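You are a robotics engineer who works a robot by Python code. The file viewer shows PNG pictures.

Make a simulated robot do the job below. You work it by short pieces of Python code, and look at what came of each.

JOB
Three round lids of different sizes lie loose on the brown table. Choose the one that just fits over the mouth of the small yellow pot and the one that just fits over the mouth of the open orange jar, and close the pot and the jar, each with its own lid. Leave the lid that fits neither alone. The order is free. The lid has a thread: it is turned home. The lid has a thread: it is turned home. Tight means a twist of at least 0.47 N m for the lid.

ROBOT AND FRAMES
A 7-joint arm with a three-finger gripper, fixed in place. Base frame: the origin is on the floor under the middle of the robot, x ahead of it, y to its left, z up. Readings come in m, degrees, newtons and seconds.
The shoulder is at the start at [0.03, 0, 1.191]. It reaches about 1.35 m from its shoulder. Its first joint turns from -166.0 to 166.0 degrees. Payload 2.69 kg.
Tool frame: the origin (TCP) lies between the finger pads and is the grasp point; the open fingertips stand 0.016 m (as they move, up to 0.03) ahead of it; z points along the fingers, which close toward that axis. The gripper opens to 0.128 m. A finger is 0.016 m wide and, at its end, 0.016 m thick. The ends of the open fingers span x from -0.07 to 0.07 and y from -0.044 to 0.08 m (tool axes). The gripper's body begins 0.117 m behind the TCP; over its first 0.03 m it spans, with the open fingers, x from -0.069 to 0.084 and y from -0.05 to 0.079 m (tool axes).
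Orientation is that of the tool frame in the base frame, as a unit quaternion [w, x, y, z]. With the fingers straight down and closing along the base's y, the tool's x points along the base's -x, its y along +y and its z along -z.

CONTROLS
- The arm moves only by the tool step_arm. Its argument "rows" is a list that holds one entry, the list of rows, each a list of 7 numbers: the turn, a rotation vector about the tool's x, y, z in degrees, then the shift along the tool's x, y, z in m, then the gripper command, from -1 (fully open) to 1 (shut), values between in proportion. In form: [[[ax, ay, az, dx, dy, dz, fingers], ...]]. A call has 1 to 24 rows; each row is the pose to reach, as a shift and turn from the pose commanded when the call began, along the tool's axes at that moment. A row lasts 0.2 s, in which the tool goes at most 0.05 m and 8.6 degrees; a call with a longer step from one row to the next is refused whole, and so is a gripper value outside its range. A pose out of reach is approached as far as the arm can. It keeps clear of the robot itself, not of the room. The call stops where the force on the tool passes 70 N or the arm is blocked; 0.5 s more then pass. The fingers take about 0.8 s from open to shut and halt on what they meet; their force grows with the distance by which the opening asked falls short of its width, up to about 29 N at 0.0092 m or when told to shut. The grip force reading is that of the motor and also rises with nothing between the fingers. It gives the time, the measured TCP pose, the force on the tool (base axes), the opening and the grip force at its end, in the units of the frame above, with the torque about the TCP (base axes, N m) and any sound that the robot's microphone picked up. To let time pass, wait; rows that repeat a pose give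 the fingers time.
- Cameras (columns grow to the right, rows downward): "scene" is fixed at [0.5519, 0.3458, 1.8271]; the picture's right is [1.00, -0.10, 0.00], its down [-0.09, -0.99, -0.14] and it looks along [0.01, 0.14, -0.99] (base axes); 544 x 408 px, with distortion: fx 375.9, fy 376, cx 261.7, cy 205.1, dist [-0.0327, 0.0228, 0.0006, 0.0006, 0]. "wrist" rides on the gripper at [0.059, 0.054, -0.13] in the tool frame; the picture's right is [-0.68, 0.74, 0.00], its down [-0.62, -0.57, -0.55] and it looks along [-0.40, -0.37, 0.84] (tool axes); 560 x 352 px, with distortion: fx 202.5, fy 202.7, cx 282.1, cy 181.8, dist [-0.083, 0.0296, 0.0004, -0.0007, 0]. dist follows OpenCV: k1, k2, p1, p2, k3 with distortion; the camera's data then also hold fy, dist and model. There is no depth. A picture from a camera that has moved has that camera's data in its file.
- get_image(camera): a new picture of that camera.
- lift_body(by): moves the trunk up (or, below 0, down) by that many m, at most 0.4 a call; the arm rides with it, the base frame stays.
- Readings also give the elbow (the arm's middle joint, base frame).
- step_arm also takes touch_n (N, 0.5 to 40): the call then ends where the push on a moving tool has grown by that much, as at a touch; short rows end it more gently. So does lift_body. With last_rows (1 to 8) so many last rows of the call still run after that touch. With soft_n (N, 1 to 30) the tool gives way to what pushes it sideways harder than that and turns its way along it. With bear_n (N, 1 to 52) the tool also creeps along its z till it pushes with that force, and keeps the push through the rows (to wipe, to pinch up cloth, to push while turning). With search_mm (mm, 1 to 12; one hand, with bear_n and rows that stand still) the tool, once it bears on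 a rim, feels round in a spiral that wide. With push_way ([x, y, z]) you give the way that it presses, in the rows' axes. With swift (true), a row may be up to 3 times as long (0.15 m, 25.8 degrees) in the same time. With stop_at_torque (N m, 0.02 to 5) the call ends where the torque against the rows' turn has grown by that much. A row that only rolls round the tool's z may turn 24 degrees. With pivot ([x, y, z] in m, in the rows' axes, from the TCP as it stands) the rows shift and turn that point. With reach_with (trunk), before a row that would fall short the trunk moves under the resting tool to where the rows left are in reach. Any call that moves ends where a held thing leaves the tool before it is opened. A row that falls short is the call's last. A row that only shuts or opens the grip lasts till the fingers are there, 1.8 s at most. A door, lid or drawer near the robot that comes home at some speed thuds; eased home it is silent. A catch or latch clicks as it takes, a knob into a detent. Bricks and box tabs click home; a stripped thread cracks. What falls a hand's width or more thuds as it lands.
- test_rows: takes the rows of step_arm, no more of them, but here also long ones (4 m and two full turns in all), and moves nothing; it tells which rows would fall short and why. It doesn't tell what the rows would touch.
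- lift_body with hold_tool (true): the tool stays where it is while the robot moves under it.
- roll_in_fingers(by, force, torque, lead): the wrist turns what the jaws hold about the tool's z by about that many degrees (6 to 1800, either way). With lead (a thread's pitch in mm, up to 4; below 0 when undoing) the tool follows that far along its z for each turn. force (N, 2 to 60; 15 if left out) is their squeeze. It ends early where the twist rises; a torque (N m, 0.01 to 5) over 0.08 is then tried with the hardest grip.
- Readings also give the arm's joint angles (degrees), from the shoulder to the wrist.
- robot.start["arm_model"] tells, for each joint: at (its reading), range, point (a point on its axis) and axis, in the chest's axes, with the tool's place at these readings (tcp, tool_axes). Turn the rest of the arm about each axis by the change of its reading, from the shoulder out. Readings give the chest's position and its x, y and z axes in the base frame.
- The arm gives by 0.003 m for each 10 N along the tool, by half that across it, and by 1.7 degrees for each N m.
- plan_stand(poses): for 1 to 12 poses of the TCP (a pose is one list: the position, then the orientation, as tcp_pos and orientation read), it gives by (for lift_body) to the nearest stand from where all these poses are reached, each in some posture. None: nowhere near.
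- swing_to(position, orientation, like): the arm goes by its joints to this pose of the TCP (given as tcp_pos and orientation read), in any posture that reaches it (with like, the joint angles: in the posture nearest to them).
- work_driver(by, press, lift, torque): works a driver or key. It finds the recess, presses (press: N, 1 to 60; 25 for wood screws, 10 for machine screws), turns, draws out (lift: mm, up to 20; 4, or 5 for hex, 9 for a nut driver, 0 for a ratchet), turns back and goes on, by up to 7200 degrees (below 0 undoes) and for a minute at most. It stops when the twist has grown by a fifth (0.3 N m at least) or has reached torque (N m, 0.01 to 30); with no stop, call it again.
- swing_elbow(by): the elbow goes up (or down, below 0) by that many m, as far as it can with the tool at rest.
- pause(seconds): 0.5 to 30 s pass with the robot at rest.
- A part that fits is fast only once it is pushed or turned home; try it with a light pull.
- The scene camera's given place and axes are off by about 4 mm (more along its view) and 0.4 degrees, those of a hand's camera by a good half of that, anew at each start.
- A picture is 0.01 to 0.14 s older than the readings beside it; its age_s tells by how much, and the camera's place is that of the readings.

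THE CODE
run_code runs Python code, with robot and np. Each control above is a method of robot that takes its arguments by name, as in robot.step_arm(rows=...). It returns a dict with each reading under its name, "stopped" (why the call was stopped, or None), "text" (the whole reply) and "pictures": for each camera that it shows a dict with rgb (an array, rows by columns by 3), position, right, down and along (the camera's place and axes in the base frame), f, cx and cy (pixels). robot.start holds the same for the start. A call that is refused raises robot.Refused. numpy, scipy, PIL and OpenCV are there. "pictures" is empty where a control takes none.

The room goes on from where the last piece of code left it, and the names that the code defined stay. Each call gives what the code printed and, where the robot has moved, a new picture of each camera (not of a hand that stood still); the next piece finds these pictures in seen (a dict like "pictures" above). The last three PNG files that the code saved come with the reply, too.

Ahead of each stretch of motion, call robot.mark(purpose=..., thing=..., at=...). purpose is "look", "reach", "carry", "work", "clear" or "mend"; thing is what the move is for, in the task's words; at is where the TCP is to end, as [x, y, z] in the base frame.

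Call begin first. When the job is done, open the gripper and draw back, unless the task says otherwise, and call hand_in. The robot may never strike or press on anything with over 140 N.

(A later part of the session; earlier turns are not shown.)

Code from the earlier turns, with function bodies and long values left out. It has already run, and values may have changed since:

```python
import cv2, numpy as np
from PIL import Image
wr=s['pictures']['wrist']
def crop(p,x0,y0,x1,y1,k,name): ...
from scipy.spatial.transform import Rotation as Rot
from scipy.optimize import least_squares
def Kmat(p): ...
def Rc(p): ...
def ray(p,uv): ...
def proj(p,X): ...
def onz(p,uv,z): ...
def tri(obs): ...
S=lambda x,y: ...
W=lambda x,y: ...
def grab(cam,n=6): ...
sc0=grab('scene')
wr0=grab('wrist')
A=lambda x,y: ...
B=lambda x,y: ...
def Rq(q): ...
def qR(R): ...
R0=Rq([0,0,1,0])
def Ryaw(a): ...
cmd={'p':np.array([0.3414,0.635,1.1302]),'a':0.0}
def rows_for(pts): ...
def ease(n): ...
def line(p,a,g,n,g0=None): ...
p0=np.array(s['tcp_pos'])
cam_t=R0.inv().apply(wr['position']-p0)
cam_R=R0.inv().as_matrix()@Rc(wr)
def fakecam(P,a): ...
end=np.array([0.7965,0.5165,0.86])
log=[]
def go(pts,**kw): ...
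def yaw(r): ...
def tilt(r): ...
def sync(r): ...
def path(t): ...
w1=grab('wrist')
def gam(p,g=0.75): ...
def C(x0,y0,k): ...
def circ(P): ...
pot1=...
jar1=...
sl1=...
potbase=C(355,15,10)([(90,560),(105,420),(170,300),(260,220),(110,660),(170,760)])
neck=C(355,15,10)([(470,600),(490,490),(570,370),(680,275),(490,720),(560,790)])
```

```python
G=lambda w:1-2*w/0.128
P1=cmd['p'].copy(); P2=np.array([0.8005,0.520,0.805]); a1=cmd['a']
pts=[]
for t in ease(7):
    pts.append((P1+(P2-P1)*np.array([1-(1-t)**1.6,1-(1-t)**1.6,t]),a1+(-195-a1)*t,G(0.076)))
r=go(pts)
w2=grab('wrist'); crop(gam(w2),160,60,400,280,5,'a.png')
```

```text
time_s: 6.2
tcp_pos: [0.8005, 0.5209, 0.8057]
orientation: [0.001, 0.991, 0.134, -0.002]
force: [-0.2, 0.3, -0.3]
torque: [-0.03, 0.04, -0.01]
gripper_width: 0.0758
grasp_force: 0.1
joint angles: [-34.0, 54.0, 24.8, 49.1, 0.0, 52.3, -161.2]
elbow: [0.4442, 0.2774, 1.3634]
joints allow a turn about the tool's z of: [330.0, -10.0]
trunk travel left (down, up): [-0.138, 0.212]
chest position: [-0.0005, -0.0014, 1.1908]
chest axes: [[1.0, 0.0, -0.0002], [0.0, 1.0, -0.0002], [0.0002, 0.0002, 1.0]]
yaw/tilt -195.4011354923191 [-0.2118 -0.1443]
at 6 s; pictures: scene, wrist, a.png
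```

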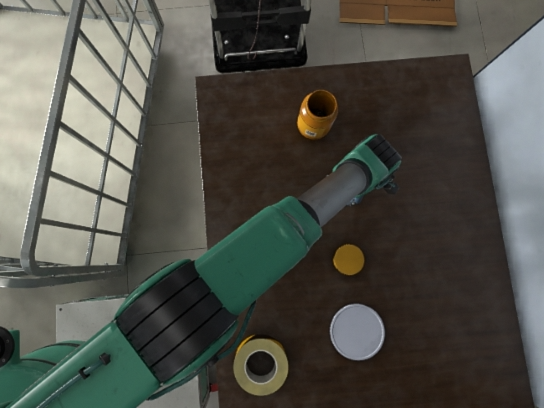

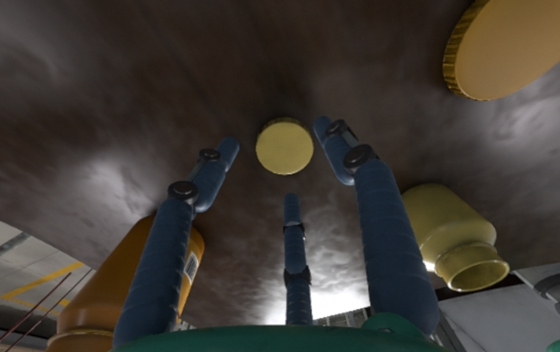

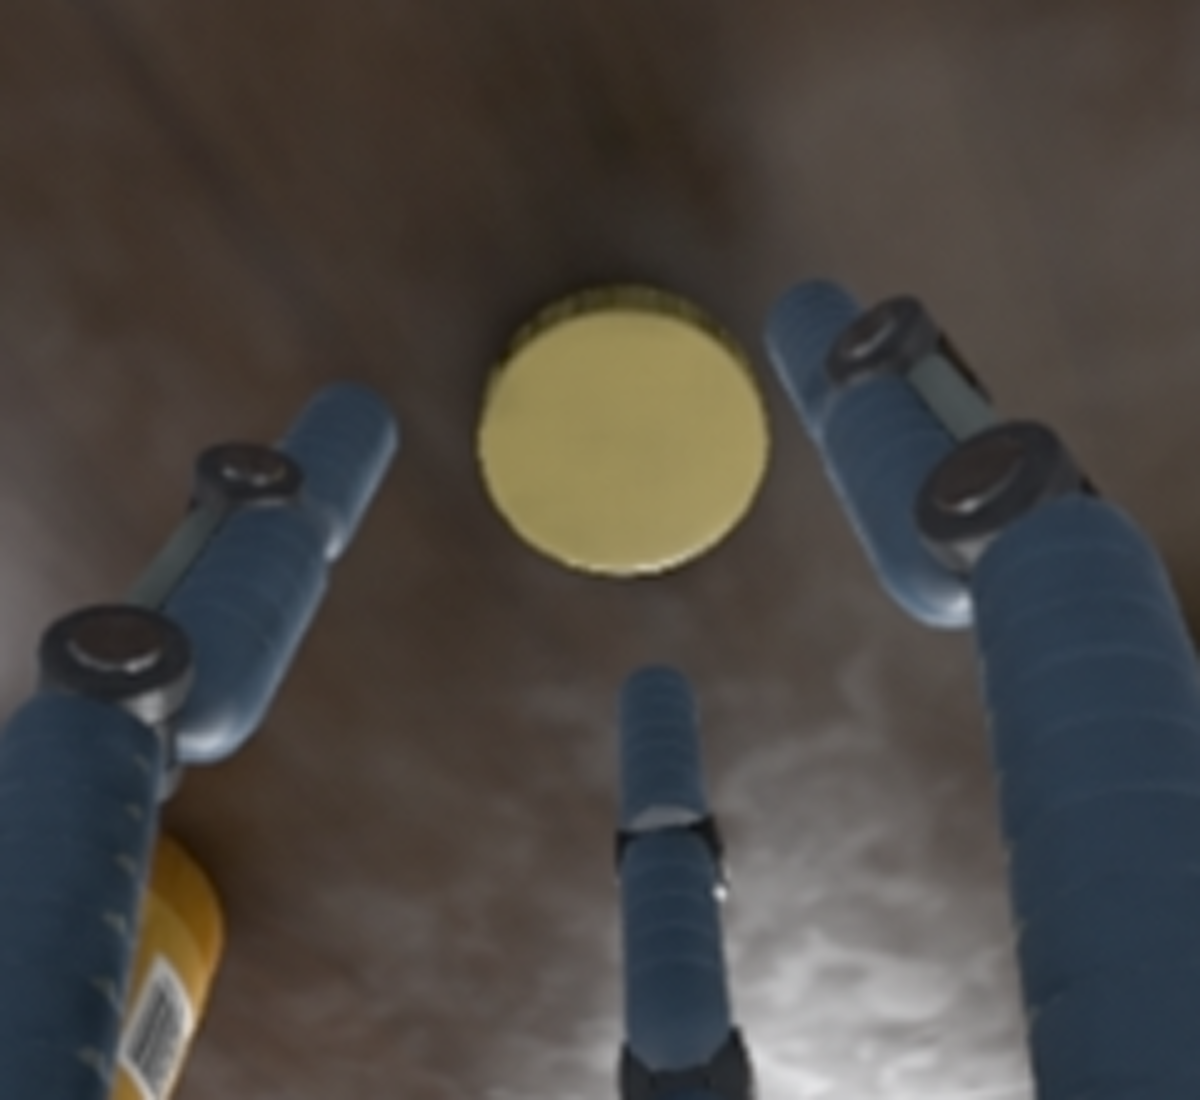

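```python
crop(gam(w2),245,108,325,183,13,'a.png')
crop(gam(w2),395,175,525,305,8,'b.png')
crop(gam(w2),430,0,560,110,8,'c.png')
sl2=C(160,60,5)([(480,440),(500,375),(550,327),(625,307),(700,328),(750,375),(769,440),(750,510),(700,557),(625,576),(550,557),(498,505)])
sl2b=C(160,60,5)([(520,325),(560,297),(622,284),(680,296),(725,327)])
for z in (0.745,0.75,0.755,0.76): print(z,circ(onz(w2,sl2,z)),circ(onz(w1,sl1,z)))
for z in (0.73,0.735,0.74,0.745): print(z,np.linalg.norm(onz(w2,sl2b,z)[:,:2]-circ(onz(w2,sl2,0.752))[0],axis=1)*2)
# fingertips
tc=dict(wr); tc['position']=cam_t; tc['right'],tc['down'],tc['along']=cam_R.T
for wd,z in ((0.1278,0.008),(0.0758,0.016),(0.0758,0.018),(0.0758,0.020),(0.0758,0.022)):
    out=[]
    for ang in (-30,90,210):
        X=np.array([np.cos(np.radians(ang))*(wd/2+.008),np.sin(np.radians(ang))*(wd/2+.008),z])
        u=np.random.randn(20000,3);u/=np.linalg.norm(u,axis=1)[:,None]
        q=proj(tc,X+0.008*u)
        q=(q+.5)*3 if wd>0.1 else (q+.5-[160,60])*5
        out.append(np.round([q[:,0].min(),q[:,0].max(),q[:,1].min()]))
    print(wd,z,out)
```

```text
0.745 (array([0.795 , 0.5227]), np.float64(0.05945740702815147), np.float64(0.00016883533697705007)) (array([0.8008, 0.5216]), np.float64(0.05911417970606323), np.float64(0.00020160194074229907))
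0.75 (array([0.797 , 0.5218]), np.float64(0.05790093040435522), np.float64(0.00016441556375774272)) (array([0.8006, 0.5205]), np.float64(0.05817436762808263), np.float64(0.0001983968224475088))
0.755 (array([0.7991, 0.5208]), np.float64(0.05634445378058538), np.float64(0.00015999579053844722)) (array([0.8004, 0.5195]), np.float64(0.05723455555008737), np.float64(0.00019519170415271904))
0.76 (array([0.8012, 0.5198]), np.float64(0.05478797715679758), np.float64(0.00015557601731915305)) (array([0.8002, 0.5184]), np.float64(0.05629474347208657), np.float64(0.00019198658585794408))
0.73 [0.0569 0.0554 0.0541 0.0542 0.0554]
0.735 [0.0584 0.0578 0.0569 0.0566 0.0567]
0.74 [0.06   0.0601 0.0596 0.059  0.0582]
0.745 [0.0617 0.0626 0.0624 0.0614 0.0598]
0.1278 0.008 [array([531., 600., 407.]), array([1043., 1118.,  288.]), array([868., 917., 675.])]
0.0758 0.016 [array([276., 380., 406.]), array([779., 888., 294.]), array([618., 703., 699.])]
0.0758 0.018 [array([279., 382., 401.]), array([777., 885., 290.]), array([618., 703., 693.])]
0.0758 0.02 [array([283., 385., 397.]), array([775., 882., 286.]), array([618., 702., 686.])]
0.0758 0.022 [array([286., 387., 392.]), array([773., 879., 283.]), array([618., 701., 680.])]
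at 6 s; pictures: a.png, b.png, c.png
```

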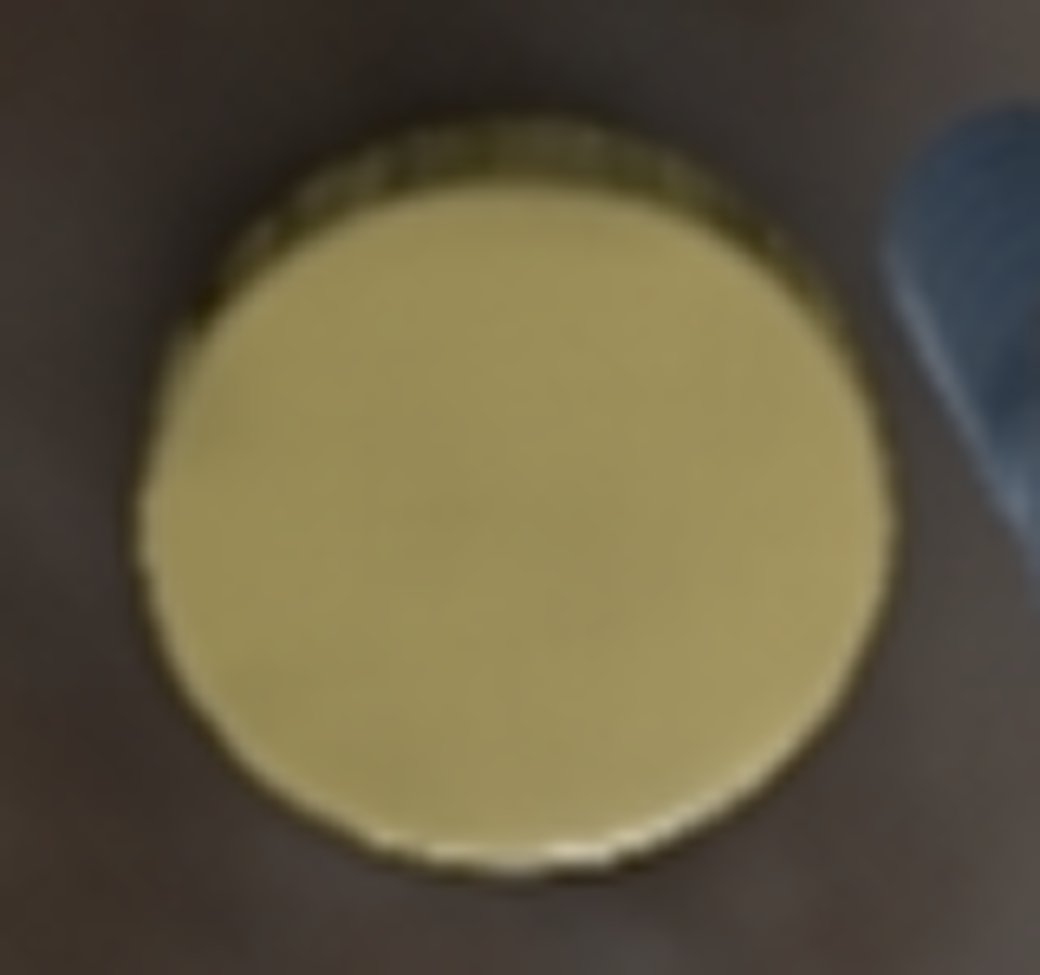

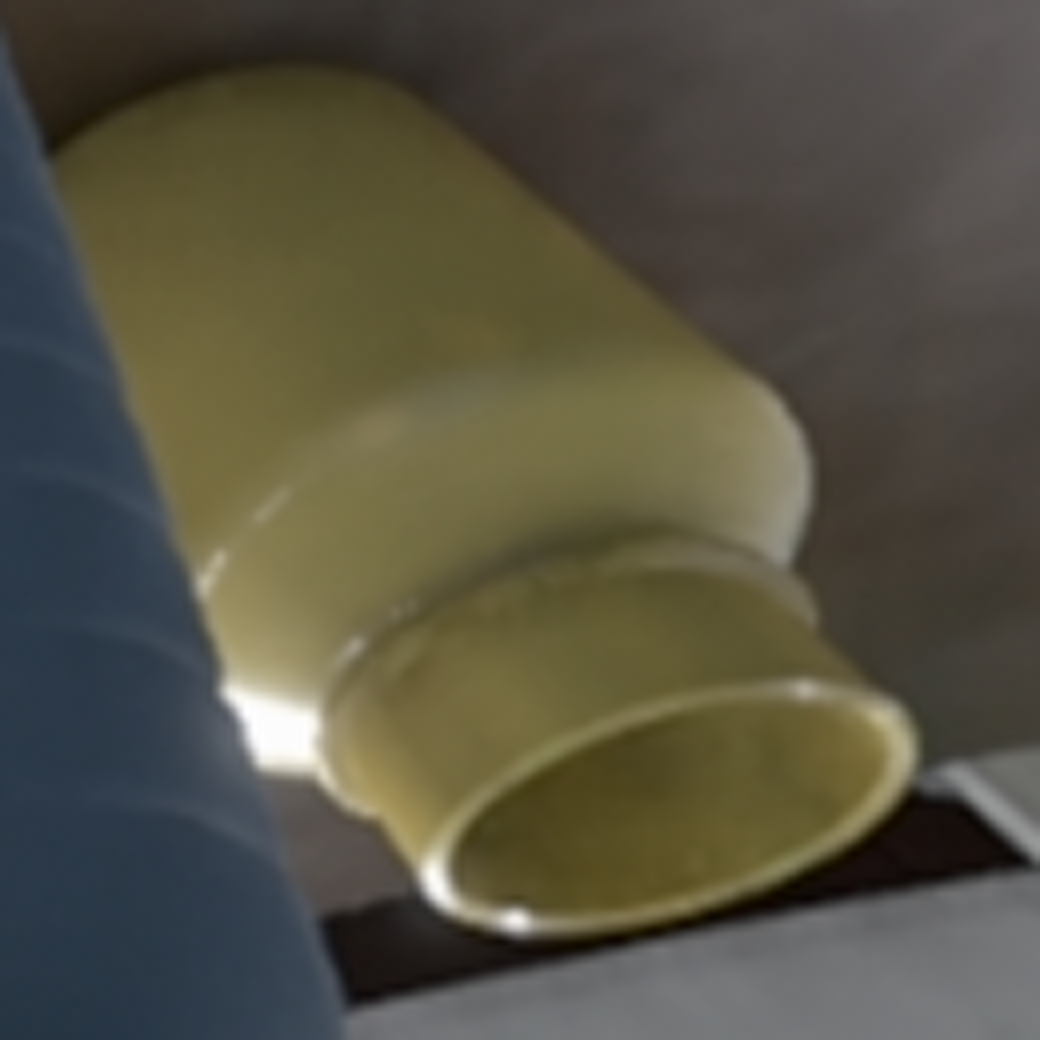

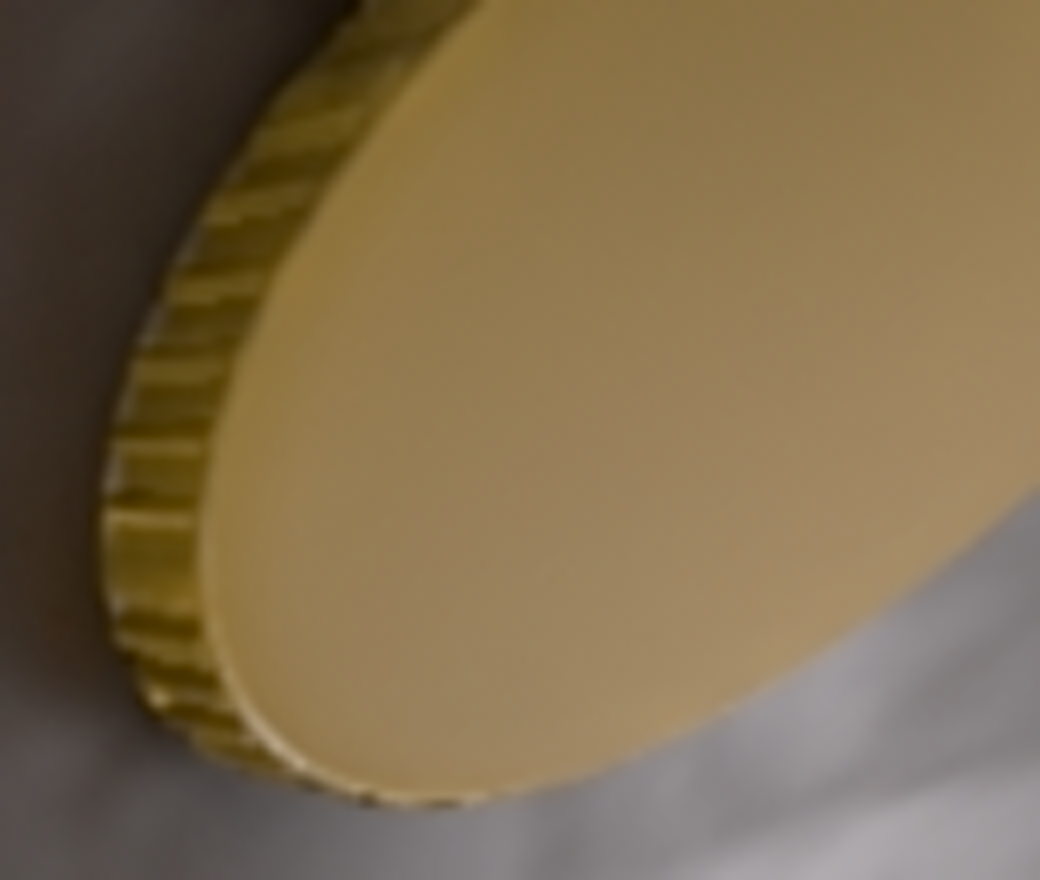

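```python
from scipy.ndimage import map_coordinates, gaussian_filter1d
def refine(p,pts,center=None,rng=1.6,normals=None):
    im=np.asarray(p['rgb'],float); pts=np.array(pts); out=[]
    if normals is None:
        (cx,cy),(a,b),th=cv2.fitEllipse(pts.astype(np.float32)) if center is None else (center,(1,1),0)
        th=np.radians(th);R=np.array([[np.cos(th),-np.sin(th)],[np.sin(th),np.cos(th)]])
        normals=(((pts-[cx,cy])@R)/[a*a,b*b])@R.T
    for q,n in zip(pts,normals):
        n=n/np.linalg.norm(n); t=np.linspace(-rng-1,rng+1,105)
        prof=np.array([np.mean([map_coordinates(im[...,c],[q[1]+t*n[1]+o*n[0],q[0]+t*n[0]-o*n[1]],order=3,mode='nearest') for o in (-.6,0,.6)],0) for c in range(3)])
        g=np.linalg.norm(gaussian_filter1d(prof,6,order=1,axis=1),axis=0); g[np.abs(t)>rng]=0
        out.append(q+n*t[np.argmax(g)])
    return np.array(out)
pot2=C(395,175,8)([(418,878),(450,825),(530,765),(630,715),(730,688),(810,680),(885,697),(918,748),(885,805),(800,865),(700,912),(600,937),(520,938),(450,917)])
sl1r=refine(w1,sl1); sl2r=refine(w2,sl2)
ol2=C(430,0,8)([(480,10),(400,90),(320,195),(250,330),(205,480),(203,600),(240,715),(320,785),(430,808),(560,783),(700,725),(850,635),(1000,520)])
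ol2b=C(430,0,8)([(300,70),(210,205),(140,340),(103,500),(110,630),(150,705)])
def ring(c,r): return [(c[0]+r[0]*np.cos(t),c[1]+r[1]*np.sin(t)) for t in np.linspace(0,2*np.pi,16,endpoint=False)]
crop(gam(w1),170,85,380,240,6,'a.png')
crop(gam(w2),205,105,345,215,8,'b.png')
for z in (0.835,0.838,0.841): print(z,circ(onz(w2,pot2,z)),circ(onz(w1,pot1,z)))
for z in (0.75,0.755,0.76): print(z,circ(onz(w2,ol2,z)),circ(onz(w2,sl2r,z)),circ(onz(w1,sl1r,z)))
c=circ(onz(w2,ol2,0.755))[0]
for z in (0.735,0.74,0.745): print(z,np.linalg.norm(onz(w2,ol2b,z)[:,:2]-c,axis=1)*2)
```

```text
0.835 (array([0.6323, 0.4011]), np.float64(0.052494082339646406), np.float64(0.0008643378620880885)) (array([0.6394, 0.4021]), np.float64(0.05096498905909349), np.float64(0.00019933348017021))
0.838 (array([0.6395, 0.4036]), np.float64(0.050934852171123174), np.float64(0.0008386644602439068)) (array([0.6414, 0.4028]), np.float64(0.05028394243470869), np.float64(0.00019666978110334334))
0.841 (array([0.6466, 0.4061]), np.float64(0.049375622002629634), np.float64(0.0008129910583997214)) (array([0.6434, 0.4035]), np.float64(0.04960289581030478), np.float64(0.00019400608203648756))
0.75 (array([0.797 , 0.3174]), np.float64(0.08583266122894886), np.float64(0.00027450341351621595)) (array([0.7971, 0.522 ]), np.float64(0.05695036638259621), np.float64(0.0002008647219453187)) (array([0.8007, 0.5206]), np.float64(0.05709892649621747), np.float64(0.00037224595994890406))
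0.755 (array([0.799 , 0.3219]), np.float64(0.08352533162600968), np.float64(0.0002671242894969347)) (array([0.7992, 0.5211]), np.float64(0.055419442555078136), np.float64(0.00019546513264569028)) (array([0.8006, 0.5196]), np.float64(0.05617648826525529), np.float64(0.00036623229339073843))
0.76 (array([0.8011, 0.3264]), np.float64(0.08121800202307007), np.float64(0.0002597451654776763)) (array([0.8012, 0.5201]), np.float64(0.05388851872758645), np.float64(0.0001900655433461033)) (array([0.8004, 0.5185]), np.float64(0.055254050034323605), np.float64(0.0003602186268325869))
0.735 [0.0794 0.0765 0.0762 0.0762 0.0788 0.0803]
0.74 [0.0847 0.083  0.0832 0.0829 0.0839 0.0836]
0.745 [0.0904 0.0896 0.0903 0.0896 0.0894 0.0876]
at 6 s; pictures: a.png, b.png
```

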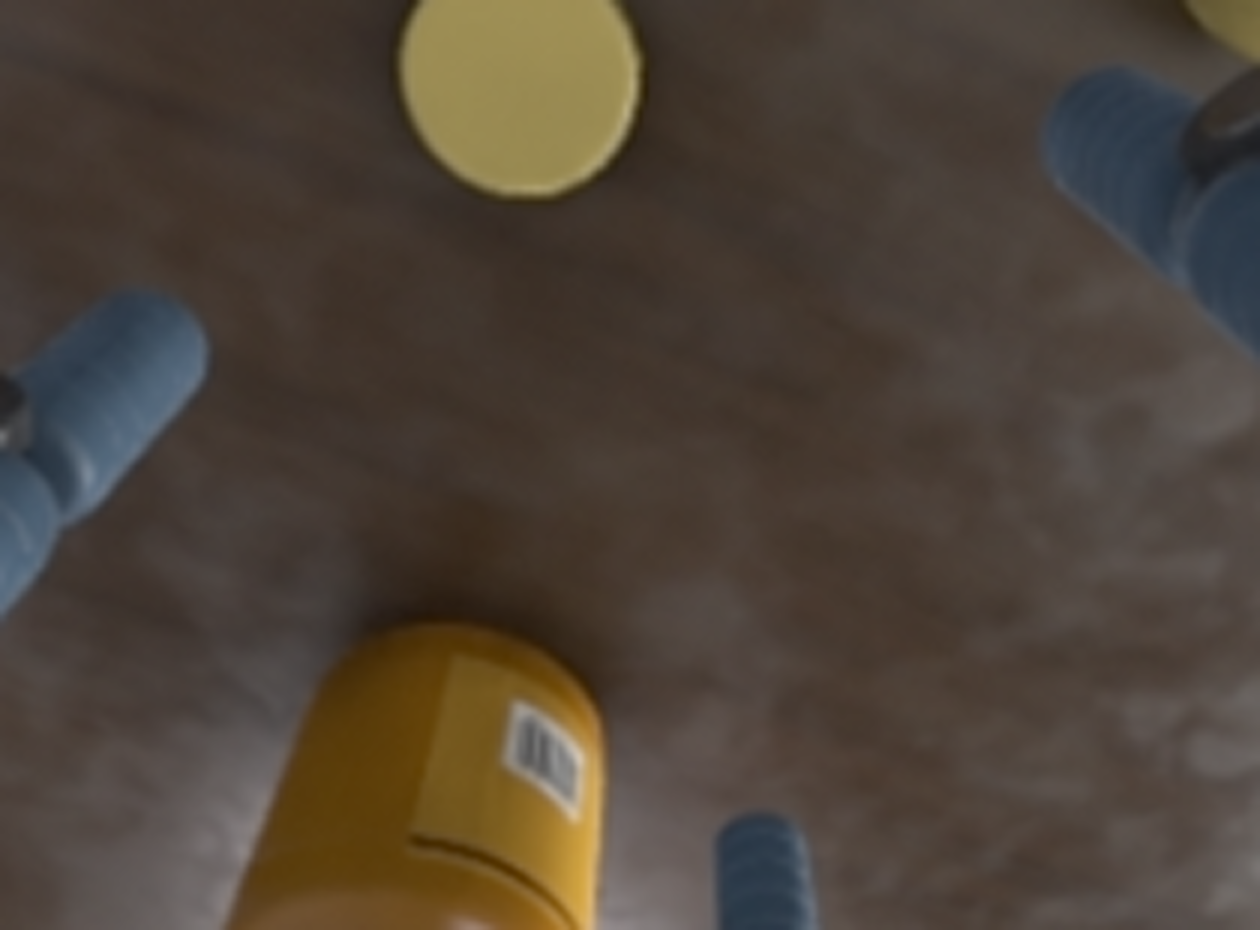

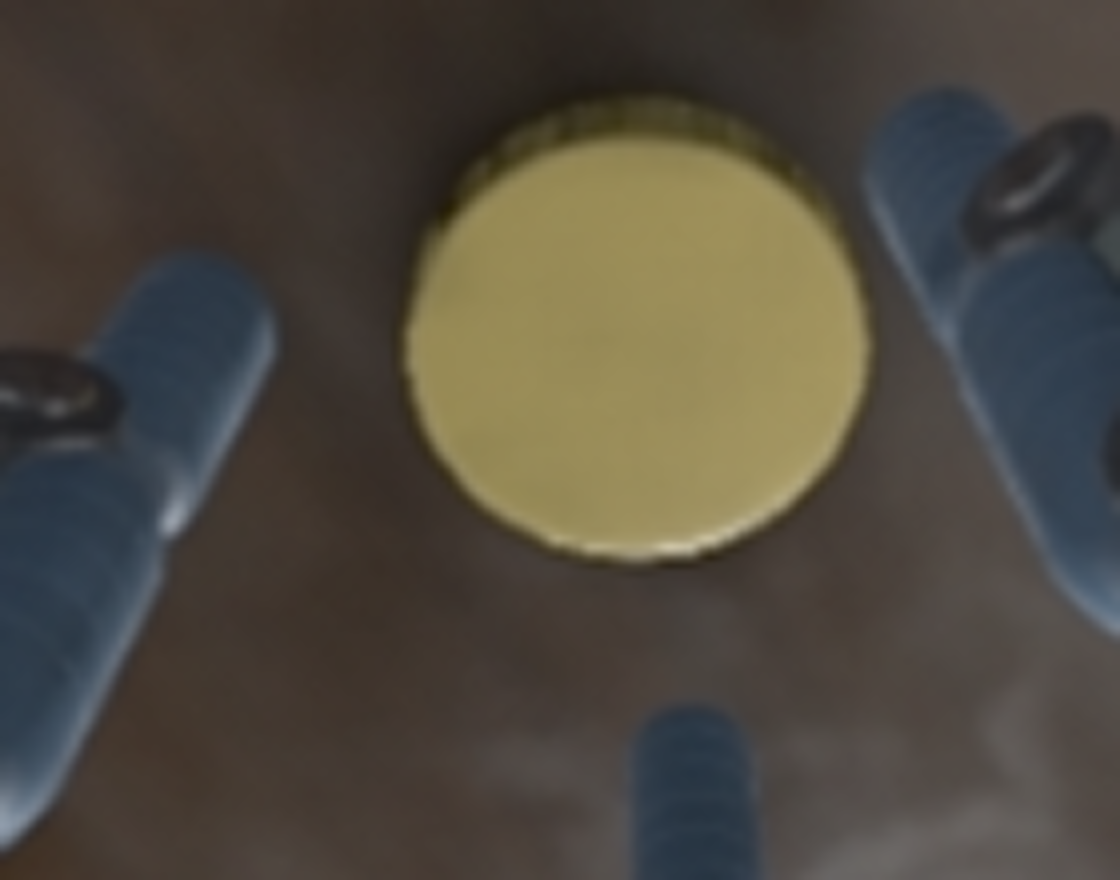

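```python
f1=[C(170,85,6)([(100,300),(140,288),(180,305),(207,345),(200,382)]),C(170,85,6)([(1050,175),(1042,135),(1065,88),(1110,67),(1150,75)]),C(170,85,6)([(716,845),(730,820),(762,811),(793,818),(806,845)])]
f2=[C(205,105,8)([(155,265),(195,252),(240,268),(272,310),(273,355)]),C(205,105,8)([(866,185),(870,135),(905,98),(950,86),(990,100)]),C(205,105,8)([(633,745),(652,712),(692,702),(732,712),(753,745)])]
def adj(p,x):
    R=Rc(p); q=dict(p); M=R@Rot.from_rotvec(x[3:6]).as_matrix()
    q['position']=p['position']+R@x[:3]; q['right'],q['down'],q['along']=M.T; return q
circs={'pot':[0.641,0.403,0.838,0.025],'jar':[0.749,0.73,0.889,0.039],'sl':[0.8,0.52,0.755,0.028],'ol':[0.8,0.32,0.755,0.042]}
obs=[('pot',w1,pot1),('pot',w2,pot2),('jar',w1,jar1),('sl',w1,sl1),('sl',w2,sl2),('ol',w2,ol2)]
cobs=[('pot','s',sc0,B(226,572),0.2),('jar','s',sc0,A(517,330),0.3),('sl','s',sc0,B(654,180),0.3),('ol','s',sc0,B(733,808),0.3),('sl','w',wr0,C(265,150,8)([(641,578)])[0],0.4)]
def circ_res(p,c,pts):
    t=np.linspace(0,2*np.pi,361); q=proj(p,np.c_[c[0]+c[3]*np.cos(t),c[1]+c[3]*np.sin(t),np.full(361,c[2])])
    m=(q[1:]+q[:-1])/2; d=q[1:]-q[:-1]; n=np.c_[d[:,1],-d[:,0]]; n/=np.linalg.norm(n,axis=1)[:,None]
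    if ((m-m.mean(0))*n).sum()<0: n=-n
    i=np.argmin(((pts[:,None]-m[None])**2).sum(2),1)
    return ((pts-m[i])*n[i]).sum(1)
extra=[]
def bundle(usef=True):
    names=list(circs)
    def res(x):
        xw,xs,bias=x[:6],x[6:12],x[12]; fx=x[13:18]; cs=dict(zip(names,x[18:].reshape(-1,4))); o=[]
        for n,p,pts in obs: o+=list((circ_res(adj(p,xw),cs[n],pts)-bias)/0.5)
        for n,k,p,uv,sg in cobs: o+=list((proj(adj(p,xs if k=='s' else xw),cs[n][:3])[0]-uv)/sg)
        t=adj(tc,xw)
        for F,(rr,zz) in ((f1,fx[0:2]),(f2,fx[2:4])):
            for pts,ang in zip(F,(-30,90,210)):
                X=np.array([np.cos(np.radians(ang))*rr,np.sin(np.radians(ang))*rr,zz])-t['position']
                o+=list((np.linalg.norm(np.cross(ray(t,pts),X),axis=1)-fx[4])/(0.0004 if usef else 0.1))
        o+=list(xw/([.002]*3+[.004]*3))+list(xs/([.004,.004,.006]+[.007]*3))+[bias/0.5,(cs['sl'][2]-cs['ol'][2])/0.002]
        for e in extra: o+=list(e(cs))
        return np.array(o)
    x0=np.r_[np.zeros(13),0.072,0.008,0.046,0.022,0.008,np.ravel([circs[n] for n in names])]
    sol=least_squares(res,x0,x_scale=np.r_[np.full(12,.002),1,np.full(len(x0)-13,.002)])
    sd=np.sqrt(np.diag(np.linalg.pinv(sol.jac.T@sol.jac))); x=sol.x
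    print('cost',2*sol.cost,len(sol.fun)); print('w',x[:6],'s',x[6:12],'bias',x[12],'f',x[13:18])
    for n,c,e in zip(names,x[18:].reshape(-1,4),sd[18:].reshape(-1,4)): print(n,c,e)
    return x
x=bundle(False); x=bundle(True)
```

```text
cost 37.74388220576167 131
w [0.0019 0.0006 0.0001 0.0022 0.0042 0.0001] s [-0.0007 -0.      0.0021  0.001   0.0009 -0.0016] bias 0.35857961097709257 f [0.0703 0.0126 0.0447 0.0246 0.0085]
pot [0.6389 0.4014 0.8386 0.0249] [0.001  0.001  0.0021 0.0003]
jar [0.7458 0.7306 0.8872 0.0382] [0.0006 0.0021 0.0026 0.0006]
sl [0.7975 0.5184 0.7545 0.028 ] [0.0006 0.0006 0.0024 0.0004]
ol [0.7972 0.3178 0.7538 0.0419] [0.0011 0.0016 0.0024 0.0004]
cost 70.6127323994954 131
w [-0.0015  0.0024  0.0003 -0.0015  0.0094 -0.0009] s [ 0.0012 -0.0005  0.0081  0.0039  0.0016 -0.0033] bias 0.5001844064446178 f [0.0684 0.0087 0.0436 0.0207 0.0078]
pot [0.6414 0.4047 0.8417 0.0246] [0.0006 0.0007 0.002  0.0003]
jar [0.7468 0.7314 0.8901 0.0377] [0.0006 0.002  0.0025 0.0006]
sl [0.7982 0.5209 0.7594 0.0273] [0.0005 0.0004 0.0022 0.0003]
ol [0.7981 0.3228 0.7575 0.0415] [0.0008 0.0011 0.0023 0.0004]
at 6 s; pictures: none, as the robot has not moved
```

```python
tgt=np.array([0.7987,0.519,0.7700])
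r=go(line(tgt,-195,G(0.070),8),touch_n=3)
w3=grab('wrist'); crop(gam(w3),190,90,380,250,6,'a.png')
```

```text
time_s: 8.5
tcp_pos: [0.8001, 0.5187, 0.773]
orientation: [0.0, 0.992, 0.13, -0.001]
force: [0.0, -0.5, 1.5]
torque: [0.05, -0.05, 0.02]
gripper_width: 0.0695
grasp_force: 0.1
joint angles: [-34.0, 56.0, 25.1, 48.3, 0.0, 50.6, -161.0]
elbow: [0.4488, 0.2836, 1.3409]
joints allow a turn about the tool's z of: [330.0, -10.0]
trunk travel left (down, up): [-0.138, 0.212]
chest position: [-0.0007, -0.0014, 1.1908]
chest axes: [[1.0, 0.0, -0.0001], [0.0, 1.0, -0.0001], [0.0001, 0.0001, 1.0]]
stopped in row 8: the force on the tool changed by as much as was asked; the commanded pose now lies on the row's line, as far along as the tool got
yaw/tilt -194.93196288295476 [-0.1136 -0.0149]
at 9 s; pictures: scene, wrist, a.png
```

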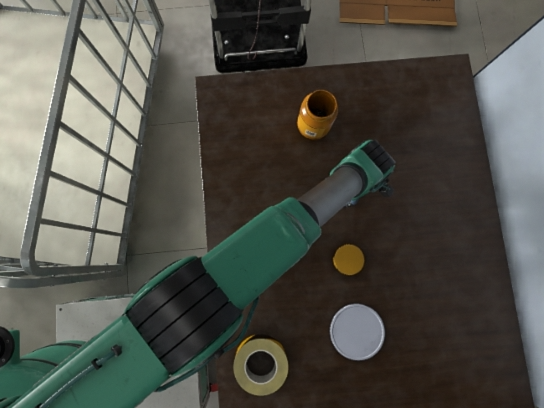

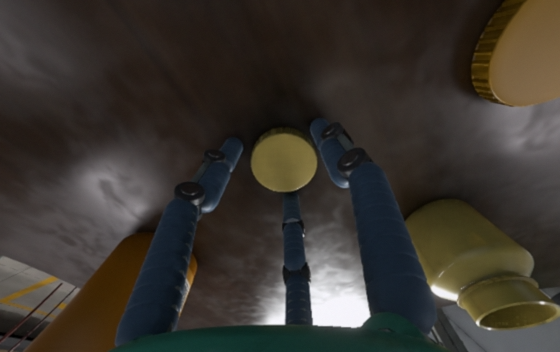

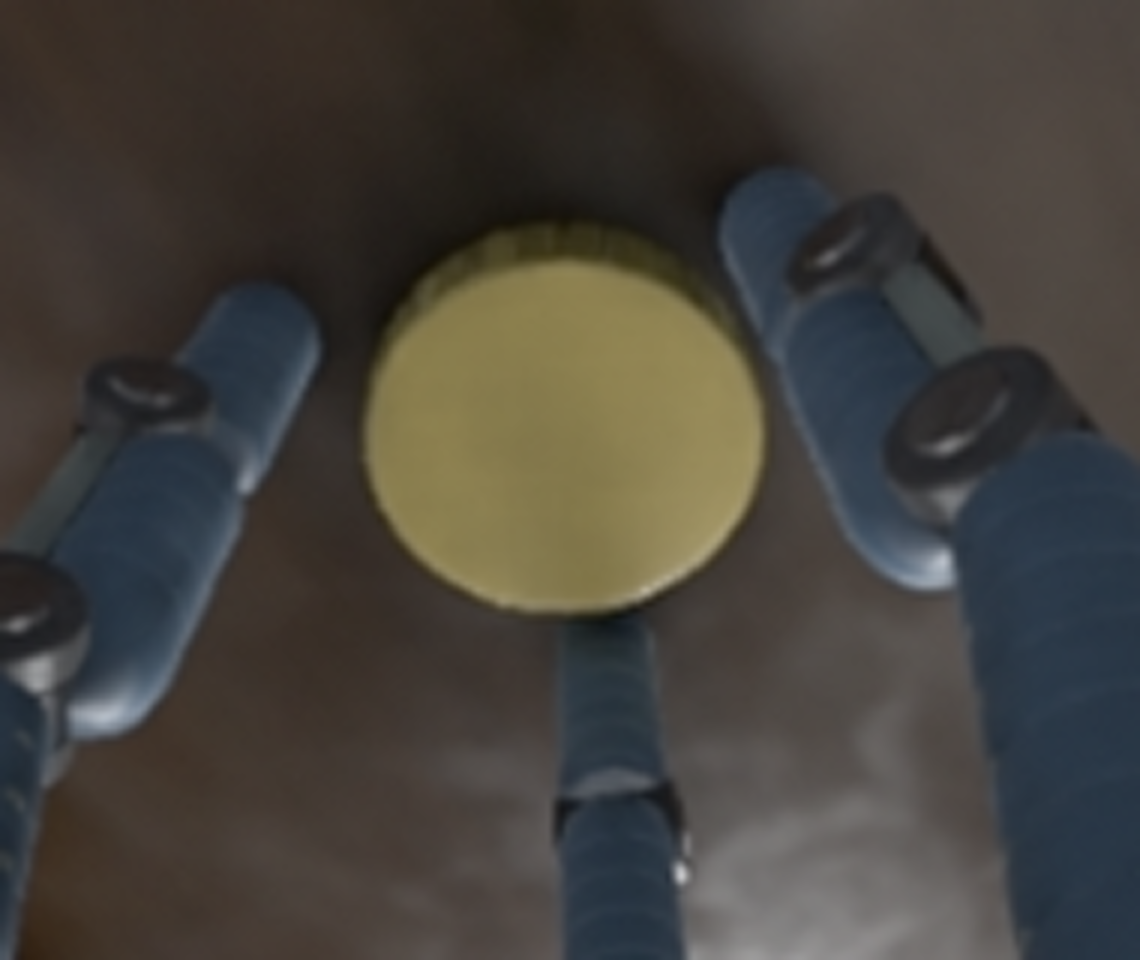

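```python
cmd['p']=np.array([0.7989,0.5191,0.773]); cmd['a']=-195
P=[0.7989,0.5191,0.7742]
r=go([(P,-195,G(0.062)),(P,-195,G(0.054)),(P,-195,1)])
w4=grab('wrist'); crop(gam(w4),220,100,350,220,8,'a.png'); crop(gam(w3),420,230,560,345,8,'b.png')
```

```text
time_s: 9.6
tcp_pos: [0.8005, 0.5185, 0.7751]
orientation: [0.0, 0.992, 0.129, 0.0]
force: [-0.9, -0.2, 0.3]
mean force: [0.11, -0.16, 0.77]
torque: [-0.01, -0.03, 0.0]
gripper_width: 0.054
grasp_force: 27.4
joint angles: [-34.0, 55.8, 25.3, 48.5, 0.0, 50.5, -160.9]
elbow: [0.4494, 0.2827, 1.3435]
joints allow a turn about the tool's z of: [330.0, -10.0]
trunk travel left (down, up): [-0.138, 0.212]
chest position: [-0.0007, -0.0014, 1.1908]
chest axes: [[1.0, 0.0, -0.0001], [0.0, 1.0, -0.0001], [0.0001, 0.0001, 1.0]]
yaw/tilt -194.81836807010805 [0. 0.]
at 10 s; pictures: scene, wrist, a.png, b.png
```

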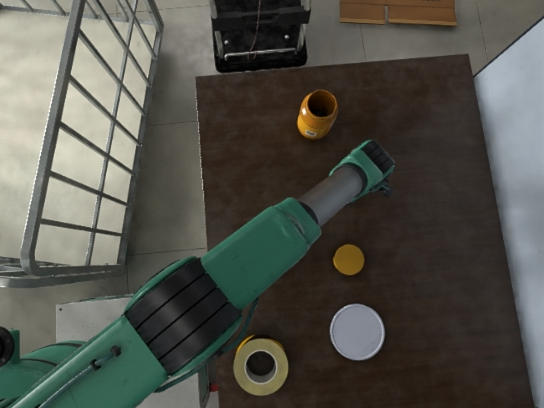

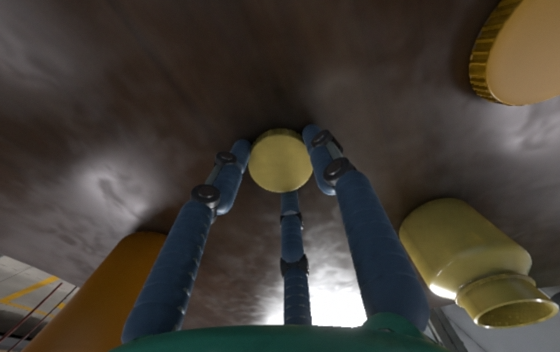

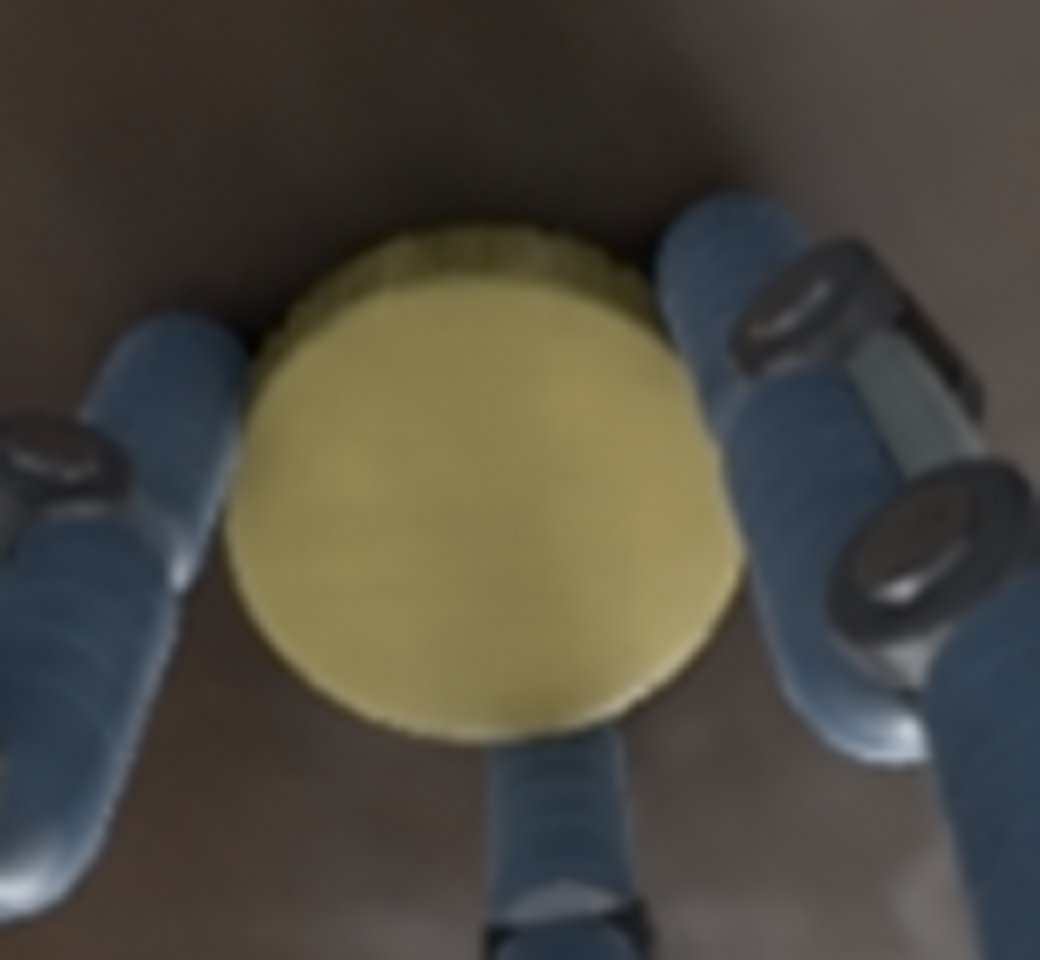

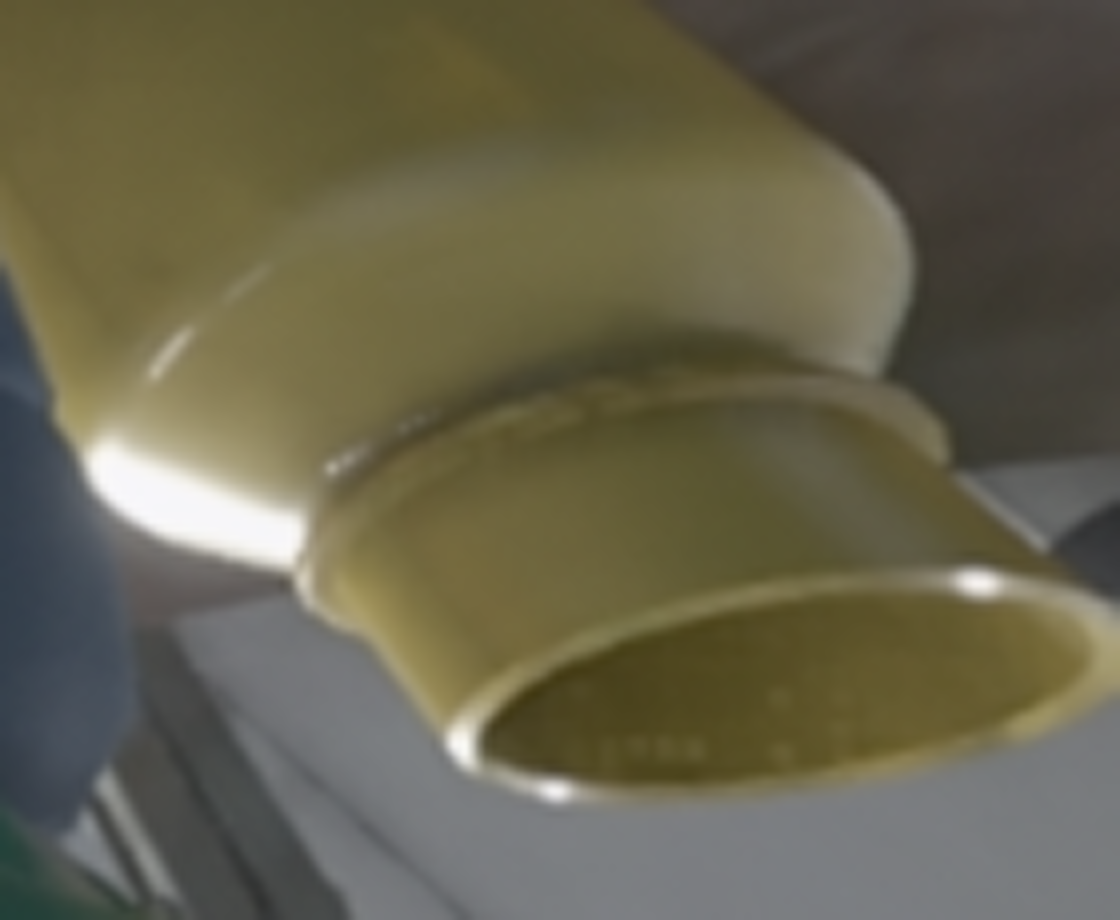

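```python
sl3=C(190,90,6)([(365,435),(390,350),(460,285),(565,258),(670,285),(738,350),(765,435),(738,525),(670,588),(565,613),(460,588),(390,520)])
pot3=C(420,230,8)([(443,745),(480,697),(570,645),(700,597),(840,570),(980,565),(1080,587),(1080,715),(950,762),(800,792),(660,803),(555,802),(480,782)])
sl4=C(220,100,8)([(227,520),(255,405),(345,312),(480,273),(600,297),(670,340),(735,590),(670,680),(580,730),(480,745),(350,712),(260,625)])
obs+=[('sl',w3,sl3),('pot',w3,pot3),('held',w4,sl4)]
circs['held']=[0.8005,0.5185,0.759,0.0275]
extra.append(lambda cs:[(cs['held'][0]-0.8005)/0.0004,(cs['held'][1]-0.5185)/0.0004,(cs['held'][2]-cs['sl'][2])/0.0005,(cs['held'][3]-cs['sl'][3])/0.0001,(cs['sl'][2]-0.7585)/0.0012])
x=bundle(False)
def bez(Ps,ts):
    from math import comb
    Ps=np.array(Ps,float);n=len(Ps)-1
    u=np.linspace(0,1,400); Q=sum(comb(n,i)*((1-u)**(n-i)*u**i)[:,None]*Ps[i] for i in range(n+1))
    L=np.r_[0,np.cumsum(np.linalg.norm(np.diff(Q,axis=0),axis=1))]
    return np.array([[np.interp(t*L[-1],L,Q[:,k]) for k in range(3)] for t in ts])
pc=x[18:21]
a=cmd['p']; e=np.array([pc[0],pc[1],0.905])
Q=bez([a,a+[0,0,0.13],e+[0.07,0.05,0.015],e],ease(13)); print(Q)
robot.mark(purpose='carry',thing='small yellow lid onto the small yellow pot',at=[float(pc[0]),float(pc[1]),0.865])
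r=go([(q,-195,1) for q in Q])
w5=grab('wrist'); r5=r; crop(gam(w5),220,90,350,220,8,'a.png')
```

```text
cost 132.66443959775924 173
w [ 0.0004  0.0003 -0.0012 -0.0015  0.0068  0.    ] s [ 0.0004  0.0001  0.0051  0.0017  0.0021 -0.0028] bias 0.8305508874231442 f [0.0707 0.0126 0.045  0.0249 0.0082]
pot [0.6409 0.4018 0.8412 0.0244] [0.0007 0.0006 0.0012 0.0002]
jar [0.7468 0.7293 0.8898 0.0372] [0.0006 0.002  0.0018 0.0005]
sl [0.7985 0.5182 0.7582 0.027 ] [0.0004 0.0004 0.001  0.0002]
ol [0.7987 0.3192 0.756  0.0415] [0.0008 0.0011 0.0014 0.0003]
held [0.7999 0.5193 0.7586 0.0269] [0.0003 0.0003 0.0011 0.0002]
[[0.7986 0.5189 0.7872]
 [0.7971 0.5177 0.8044]
 [0.7935 0.515  0.8245]
 [0.7865 0.5097 0.846 ]
 [0.7752 0.5011 0.8668]
 [0.7596 0.4893 0.8843]
 [0.7408 0.4752 0.8969]
 [0.7207 0.4601 0.9048]
 [0.7007 0.4453 0.9086]
 [0.6819 0.4315 0.9096]
 [0.6653 0.4193 0.9088]
 [0.6514 0.4093 0.907 ]
 [0.6409 0.4018 0.905 ]]
time_s: 12.7
tcp_pos: [0.6407, 0.4019, 0.9059]
orientation: [0.0, 0.992, 0.13, 0.0]
force: [-0.4, -0.2, 0.4]
torque: [-0.02, -0.01, 0.0]
gripper_width: 0.054
grasp_force: 28.1
joint angles: [-33.3, 22.9, 36.8, 80.1, 0.0, 40.3, -161.6]
elbow: [0.3355, 0.2038, 1.5424]
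joints allow a turn about the tool's z of: [330.0, -10.0]
trunk travel left (down, up): [-0.138, 0.212]
chest position: [-0.0007, -0.0015, 1.1908]
chest axes: [[1.0, 0.0, -0.0001], [0.0, 1.0, -0.0001], [0.0001, 0.0001, 1.0]]
yaw/tilt -194.93194813366338 [0. 0.]
at 13 s; pictures: scene, wrist, a.png
```

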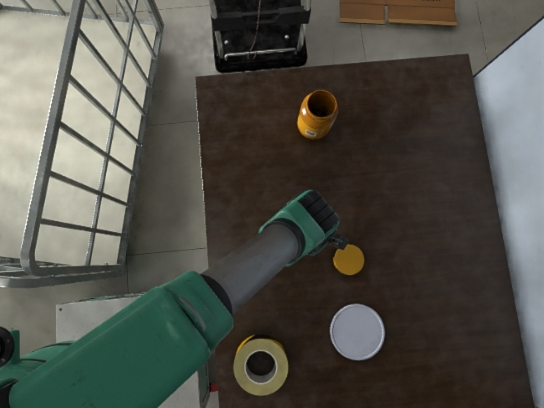

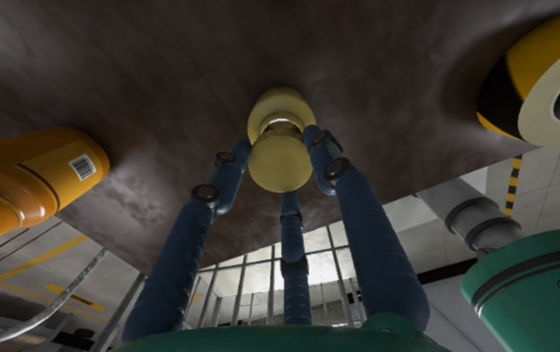

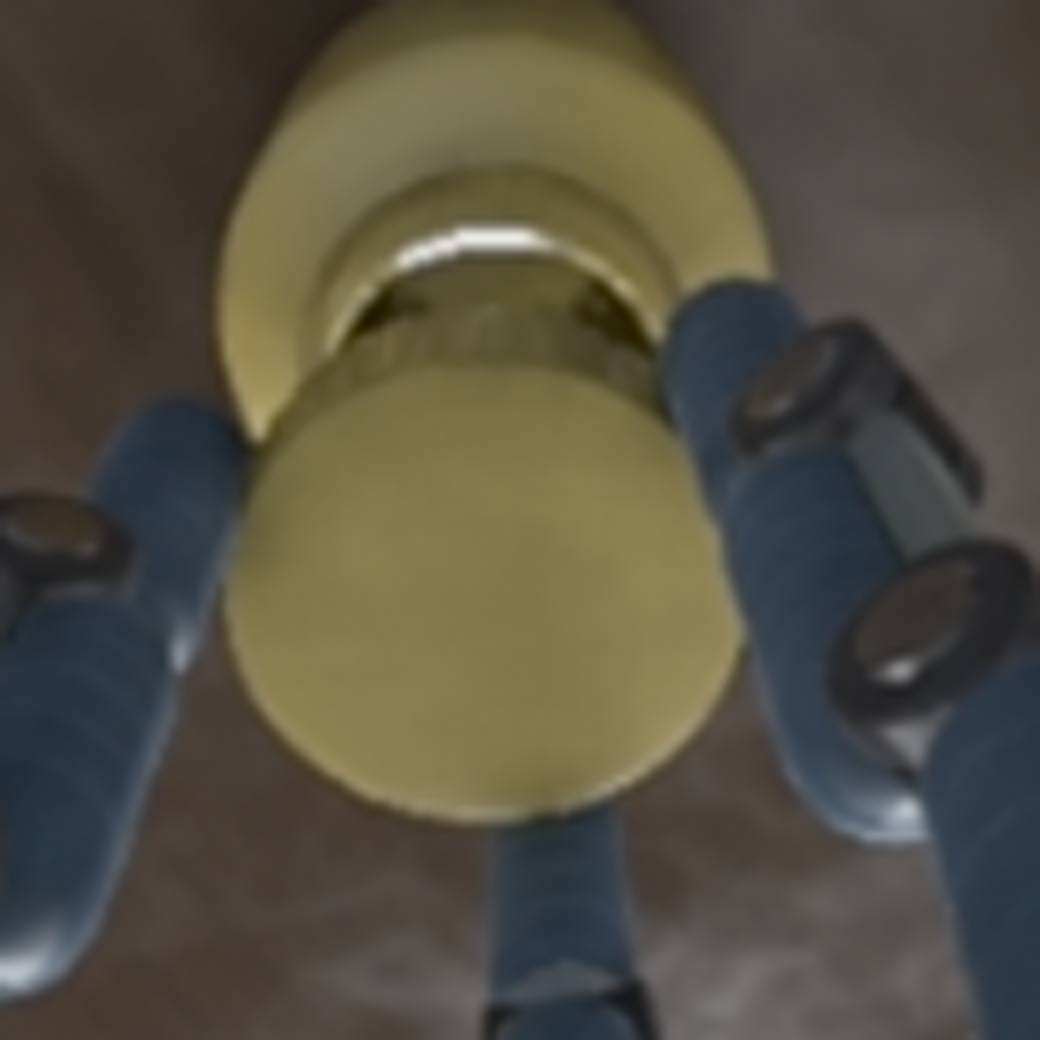

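```python
def overlay(p,cs,x0,y0,x1,y1,k,name):
    im=cv2.resize(gam(p)[y0:y1,x0:x1].astype(np.uint8),None,fx=k,fy=k,interpolation=cv2.INTER_CUBIC)
    cols=[(255,0,0),(0,255,255),(0,255,0),(255,0,255),(255,255,255)]
    for c,cl in zip(cs,cols):
        t=np.linspace(0,2*np.pi,72); q=proj(p,np.c_[c[0]+c[3]*np.cos(t),c[1]+c[3]*np.sin(t),np.full(72,c[2])])
        for u in (q+.5-[x0,y0])*k: cv2.circle(im,(int(u[0]),int(u[1])),2,cl,-1)
    Image.fromarray(im).save(name)
q5=adj(w5,x[:6])
sl5=C(220,90,8)([(225,600),(255,490),(345,398),(480,363),(600,385),(670,425),(735,670),(670,760),(580,810),(480,826),(350,792),(260,705)])
pot5=C(220,90,8)([(322,350),(345,295),(400,247),(490,224),(570,238),(630,280),(665,335)])
for z in (0.888,0.8894,0.891): print('lid',z,circ(onz(q5,sl5,z)))
for z in (0.839,0.841,0.843): print('pot',z,circ(onz(q5,pot5,z)))
overlay(q5,[[0.6409,0.4018,0.8412,0.025],[0.6407,0.4019,0.8894,0.0275],[0.6409,0.4018,0.746,0.041],[0.6409,0.4018,0.803,0.0415],[0.6407,0.4019,0.8745,0.0275]],235,78,330,200,9,'a.png')
```

```text
lid 0.888 (array([0.6391, 0.4029]), np.float64(0.05535561061801989), np.float64(0.00013039756653487002))
lid 0.8894 (array([0.6398, 0.4026]), np.float64(0.054838589323517796), np.float64(0.00012917965351941577))
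lid 0.891 (array([0.6406, 0.4022]), np.float64(0.054247707844078924), np.float64(0.00012778775293033746))
pot 0.839 (array([0.6424, 0.4003]), np.float64(0.046781557057042525), np.float64(0.00014091302230196054))
pot 0.841 (array([0.6431, 0.3999]), np.float64(0.04631113763287194), np.float64(0.00013949604888403283))
pot 0.843 (array([0.6438, 0.3995]), np.float64(0.04584071820878675), np.float64(0.00013807907546605177))
at 13 s; pictures: a.png
```

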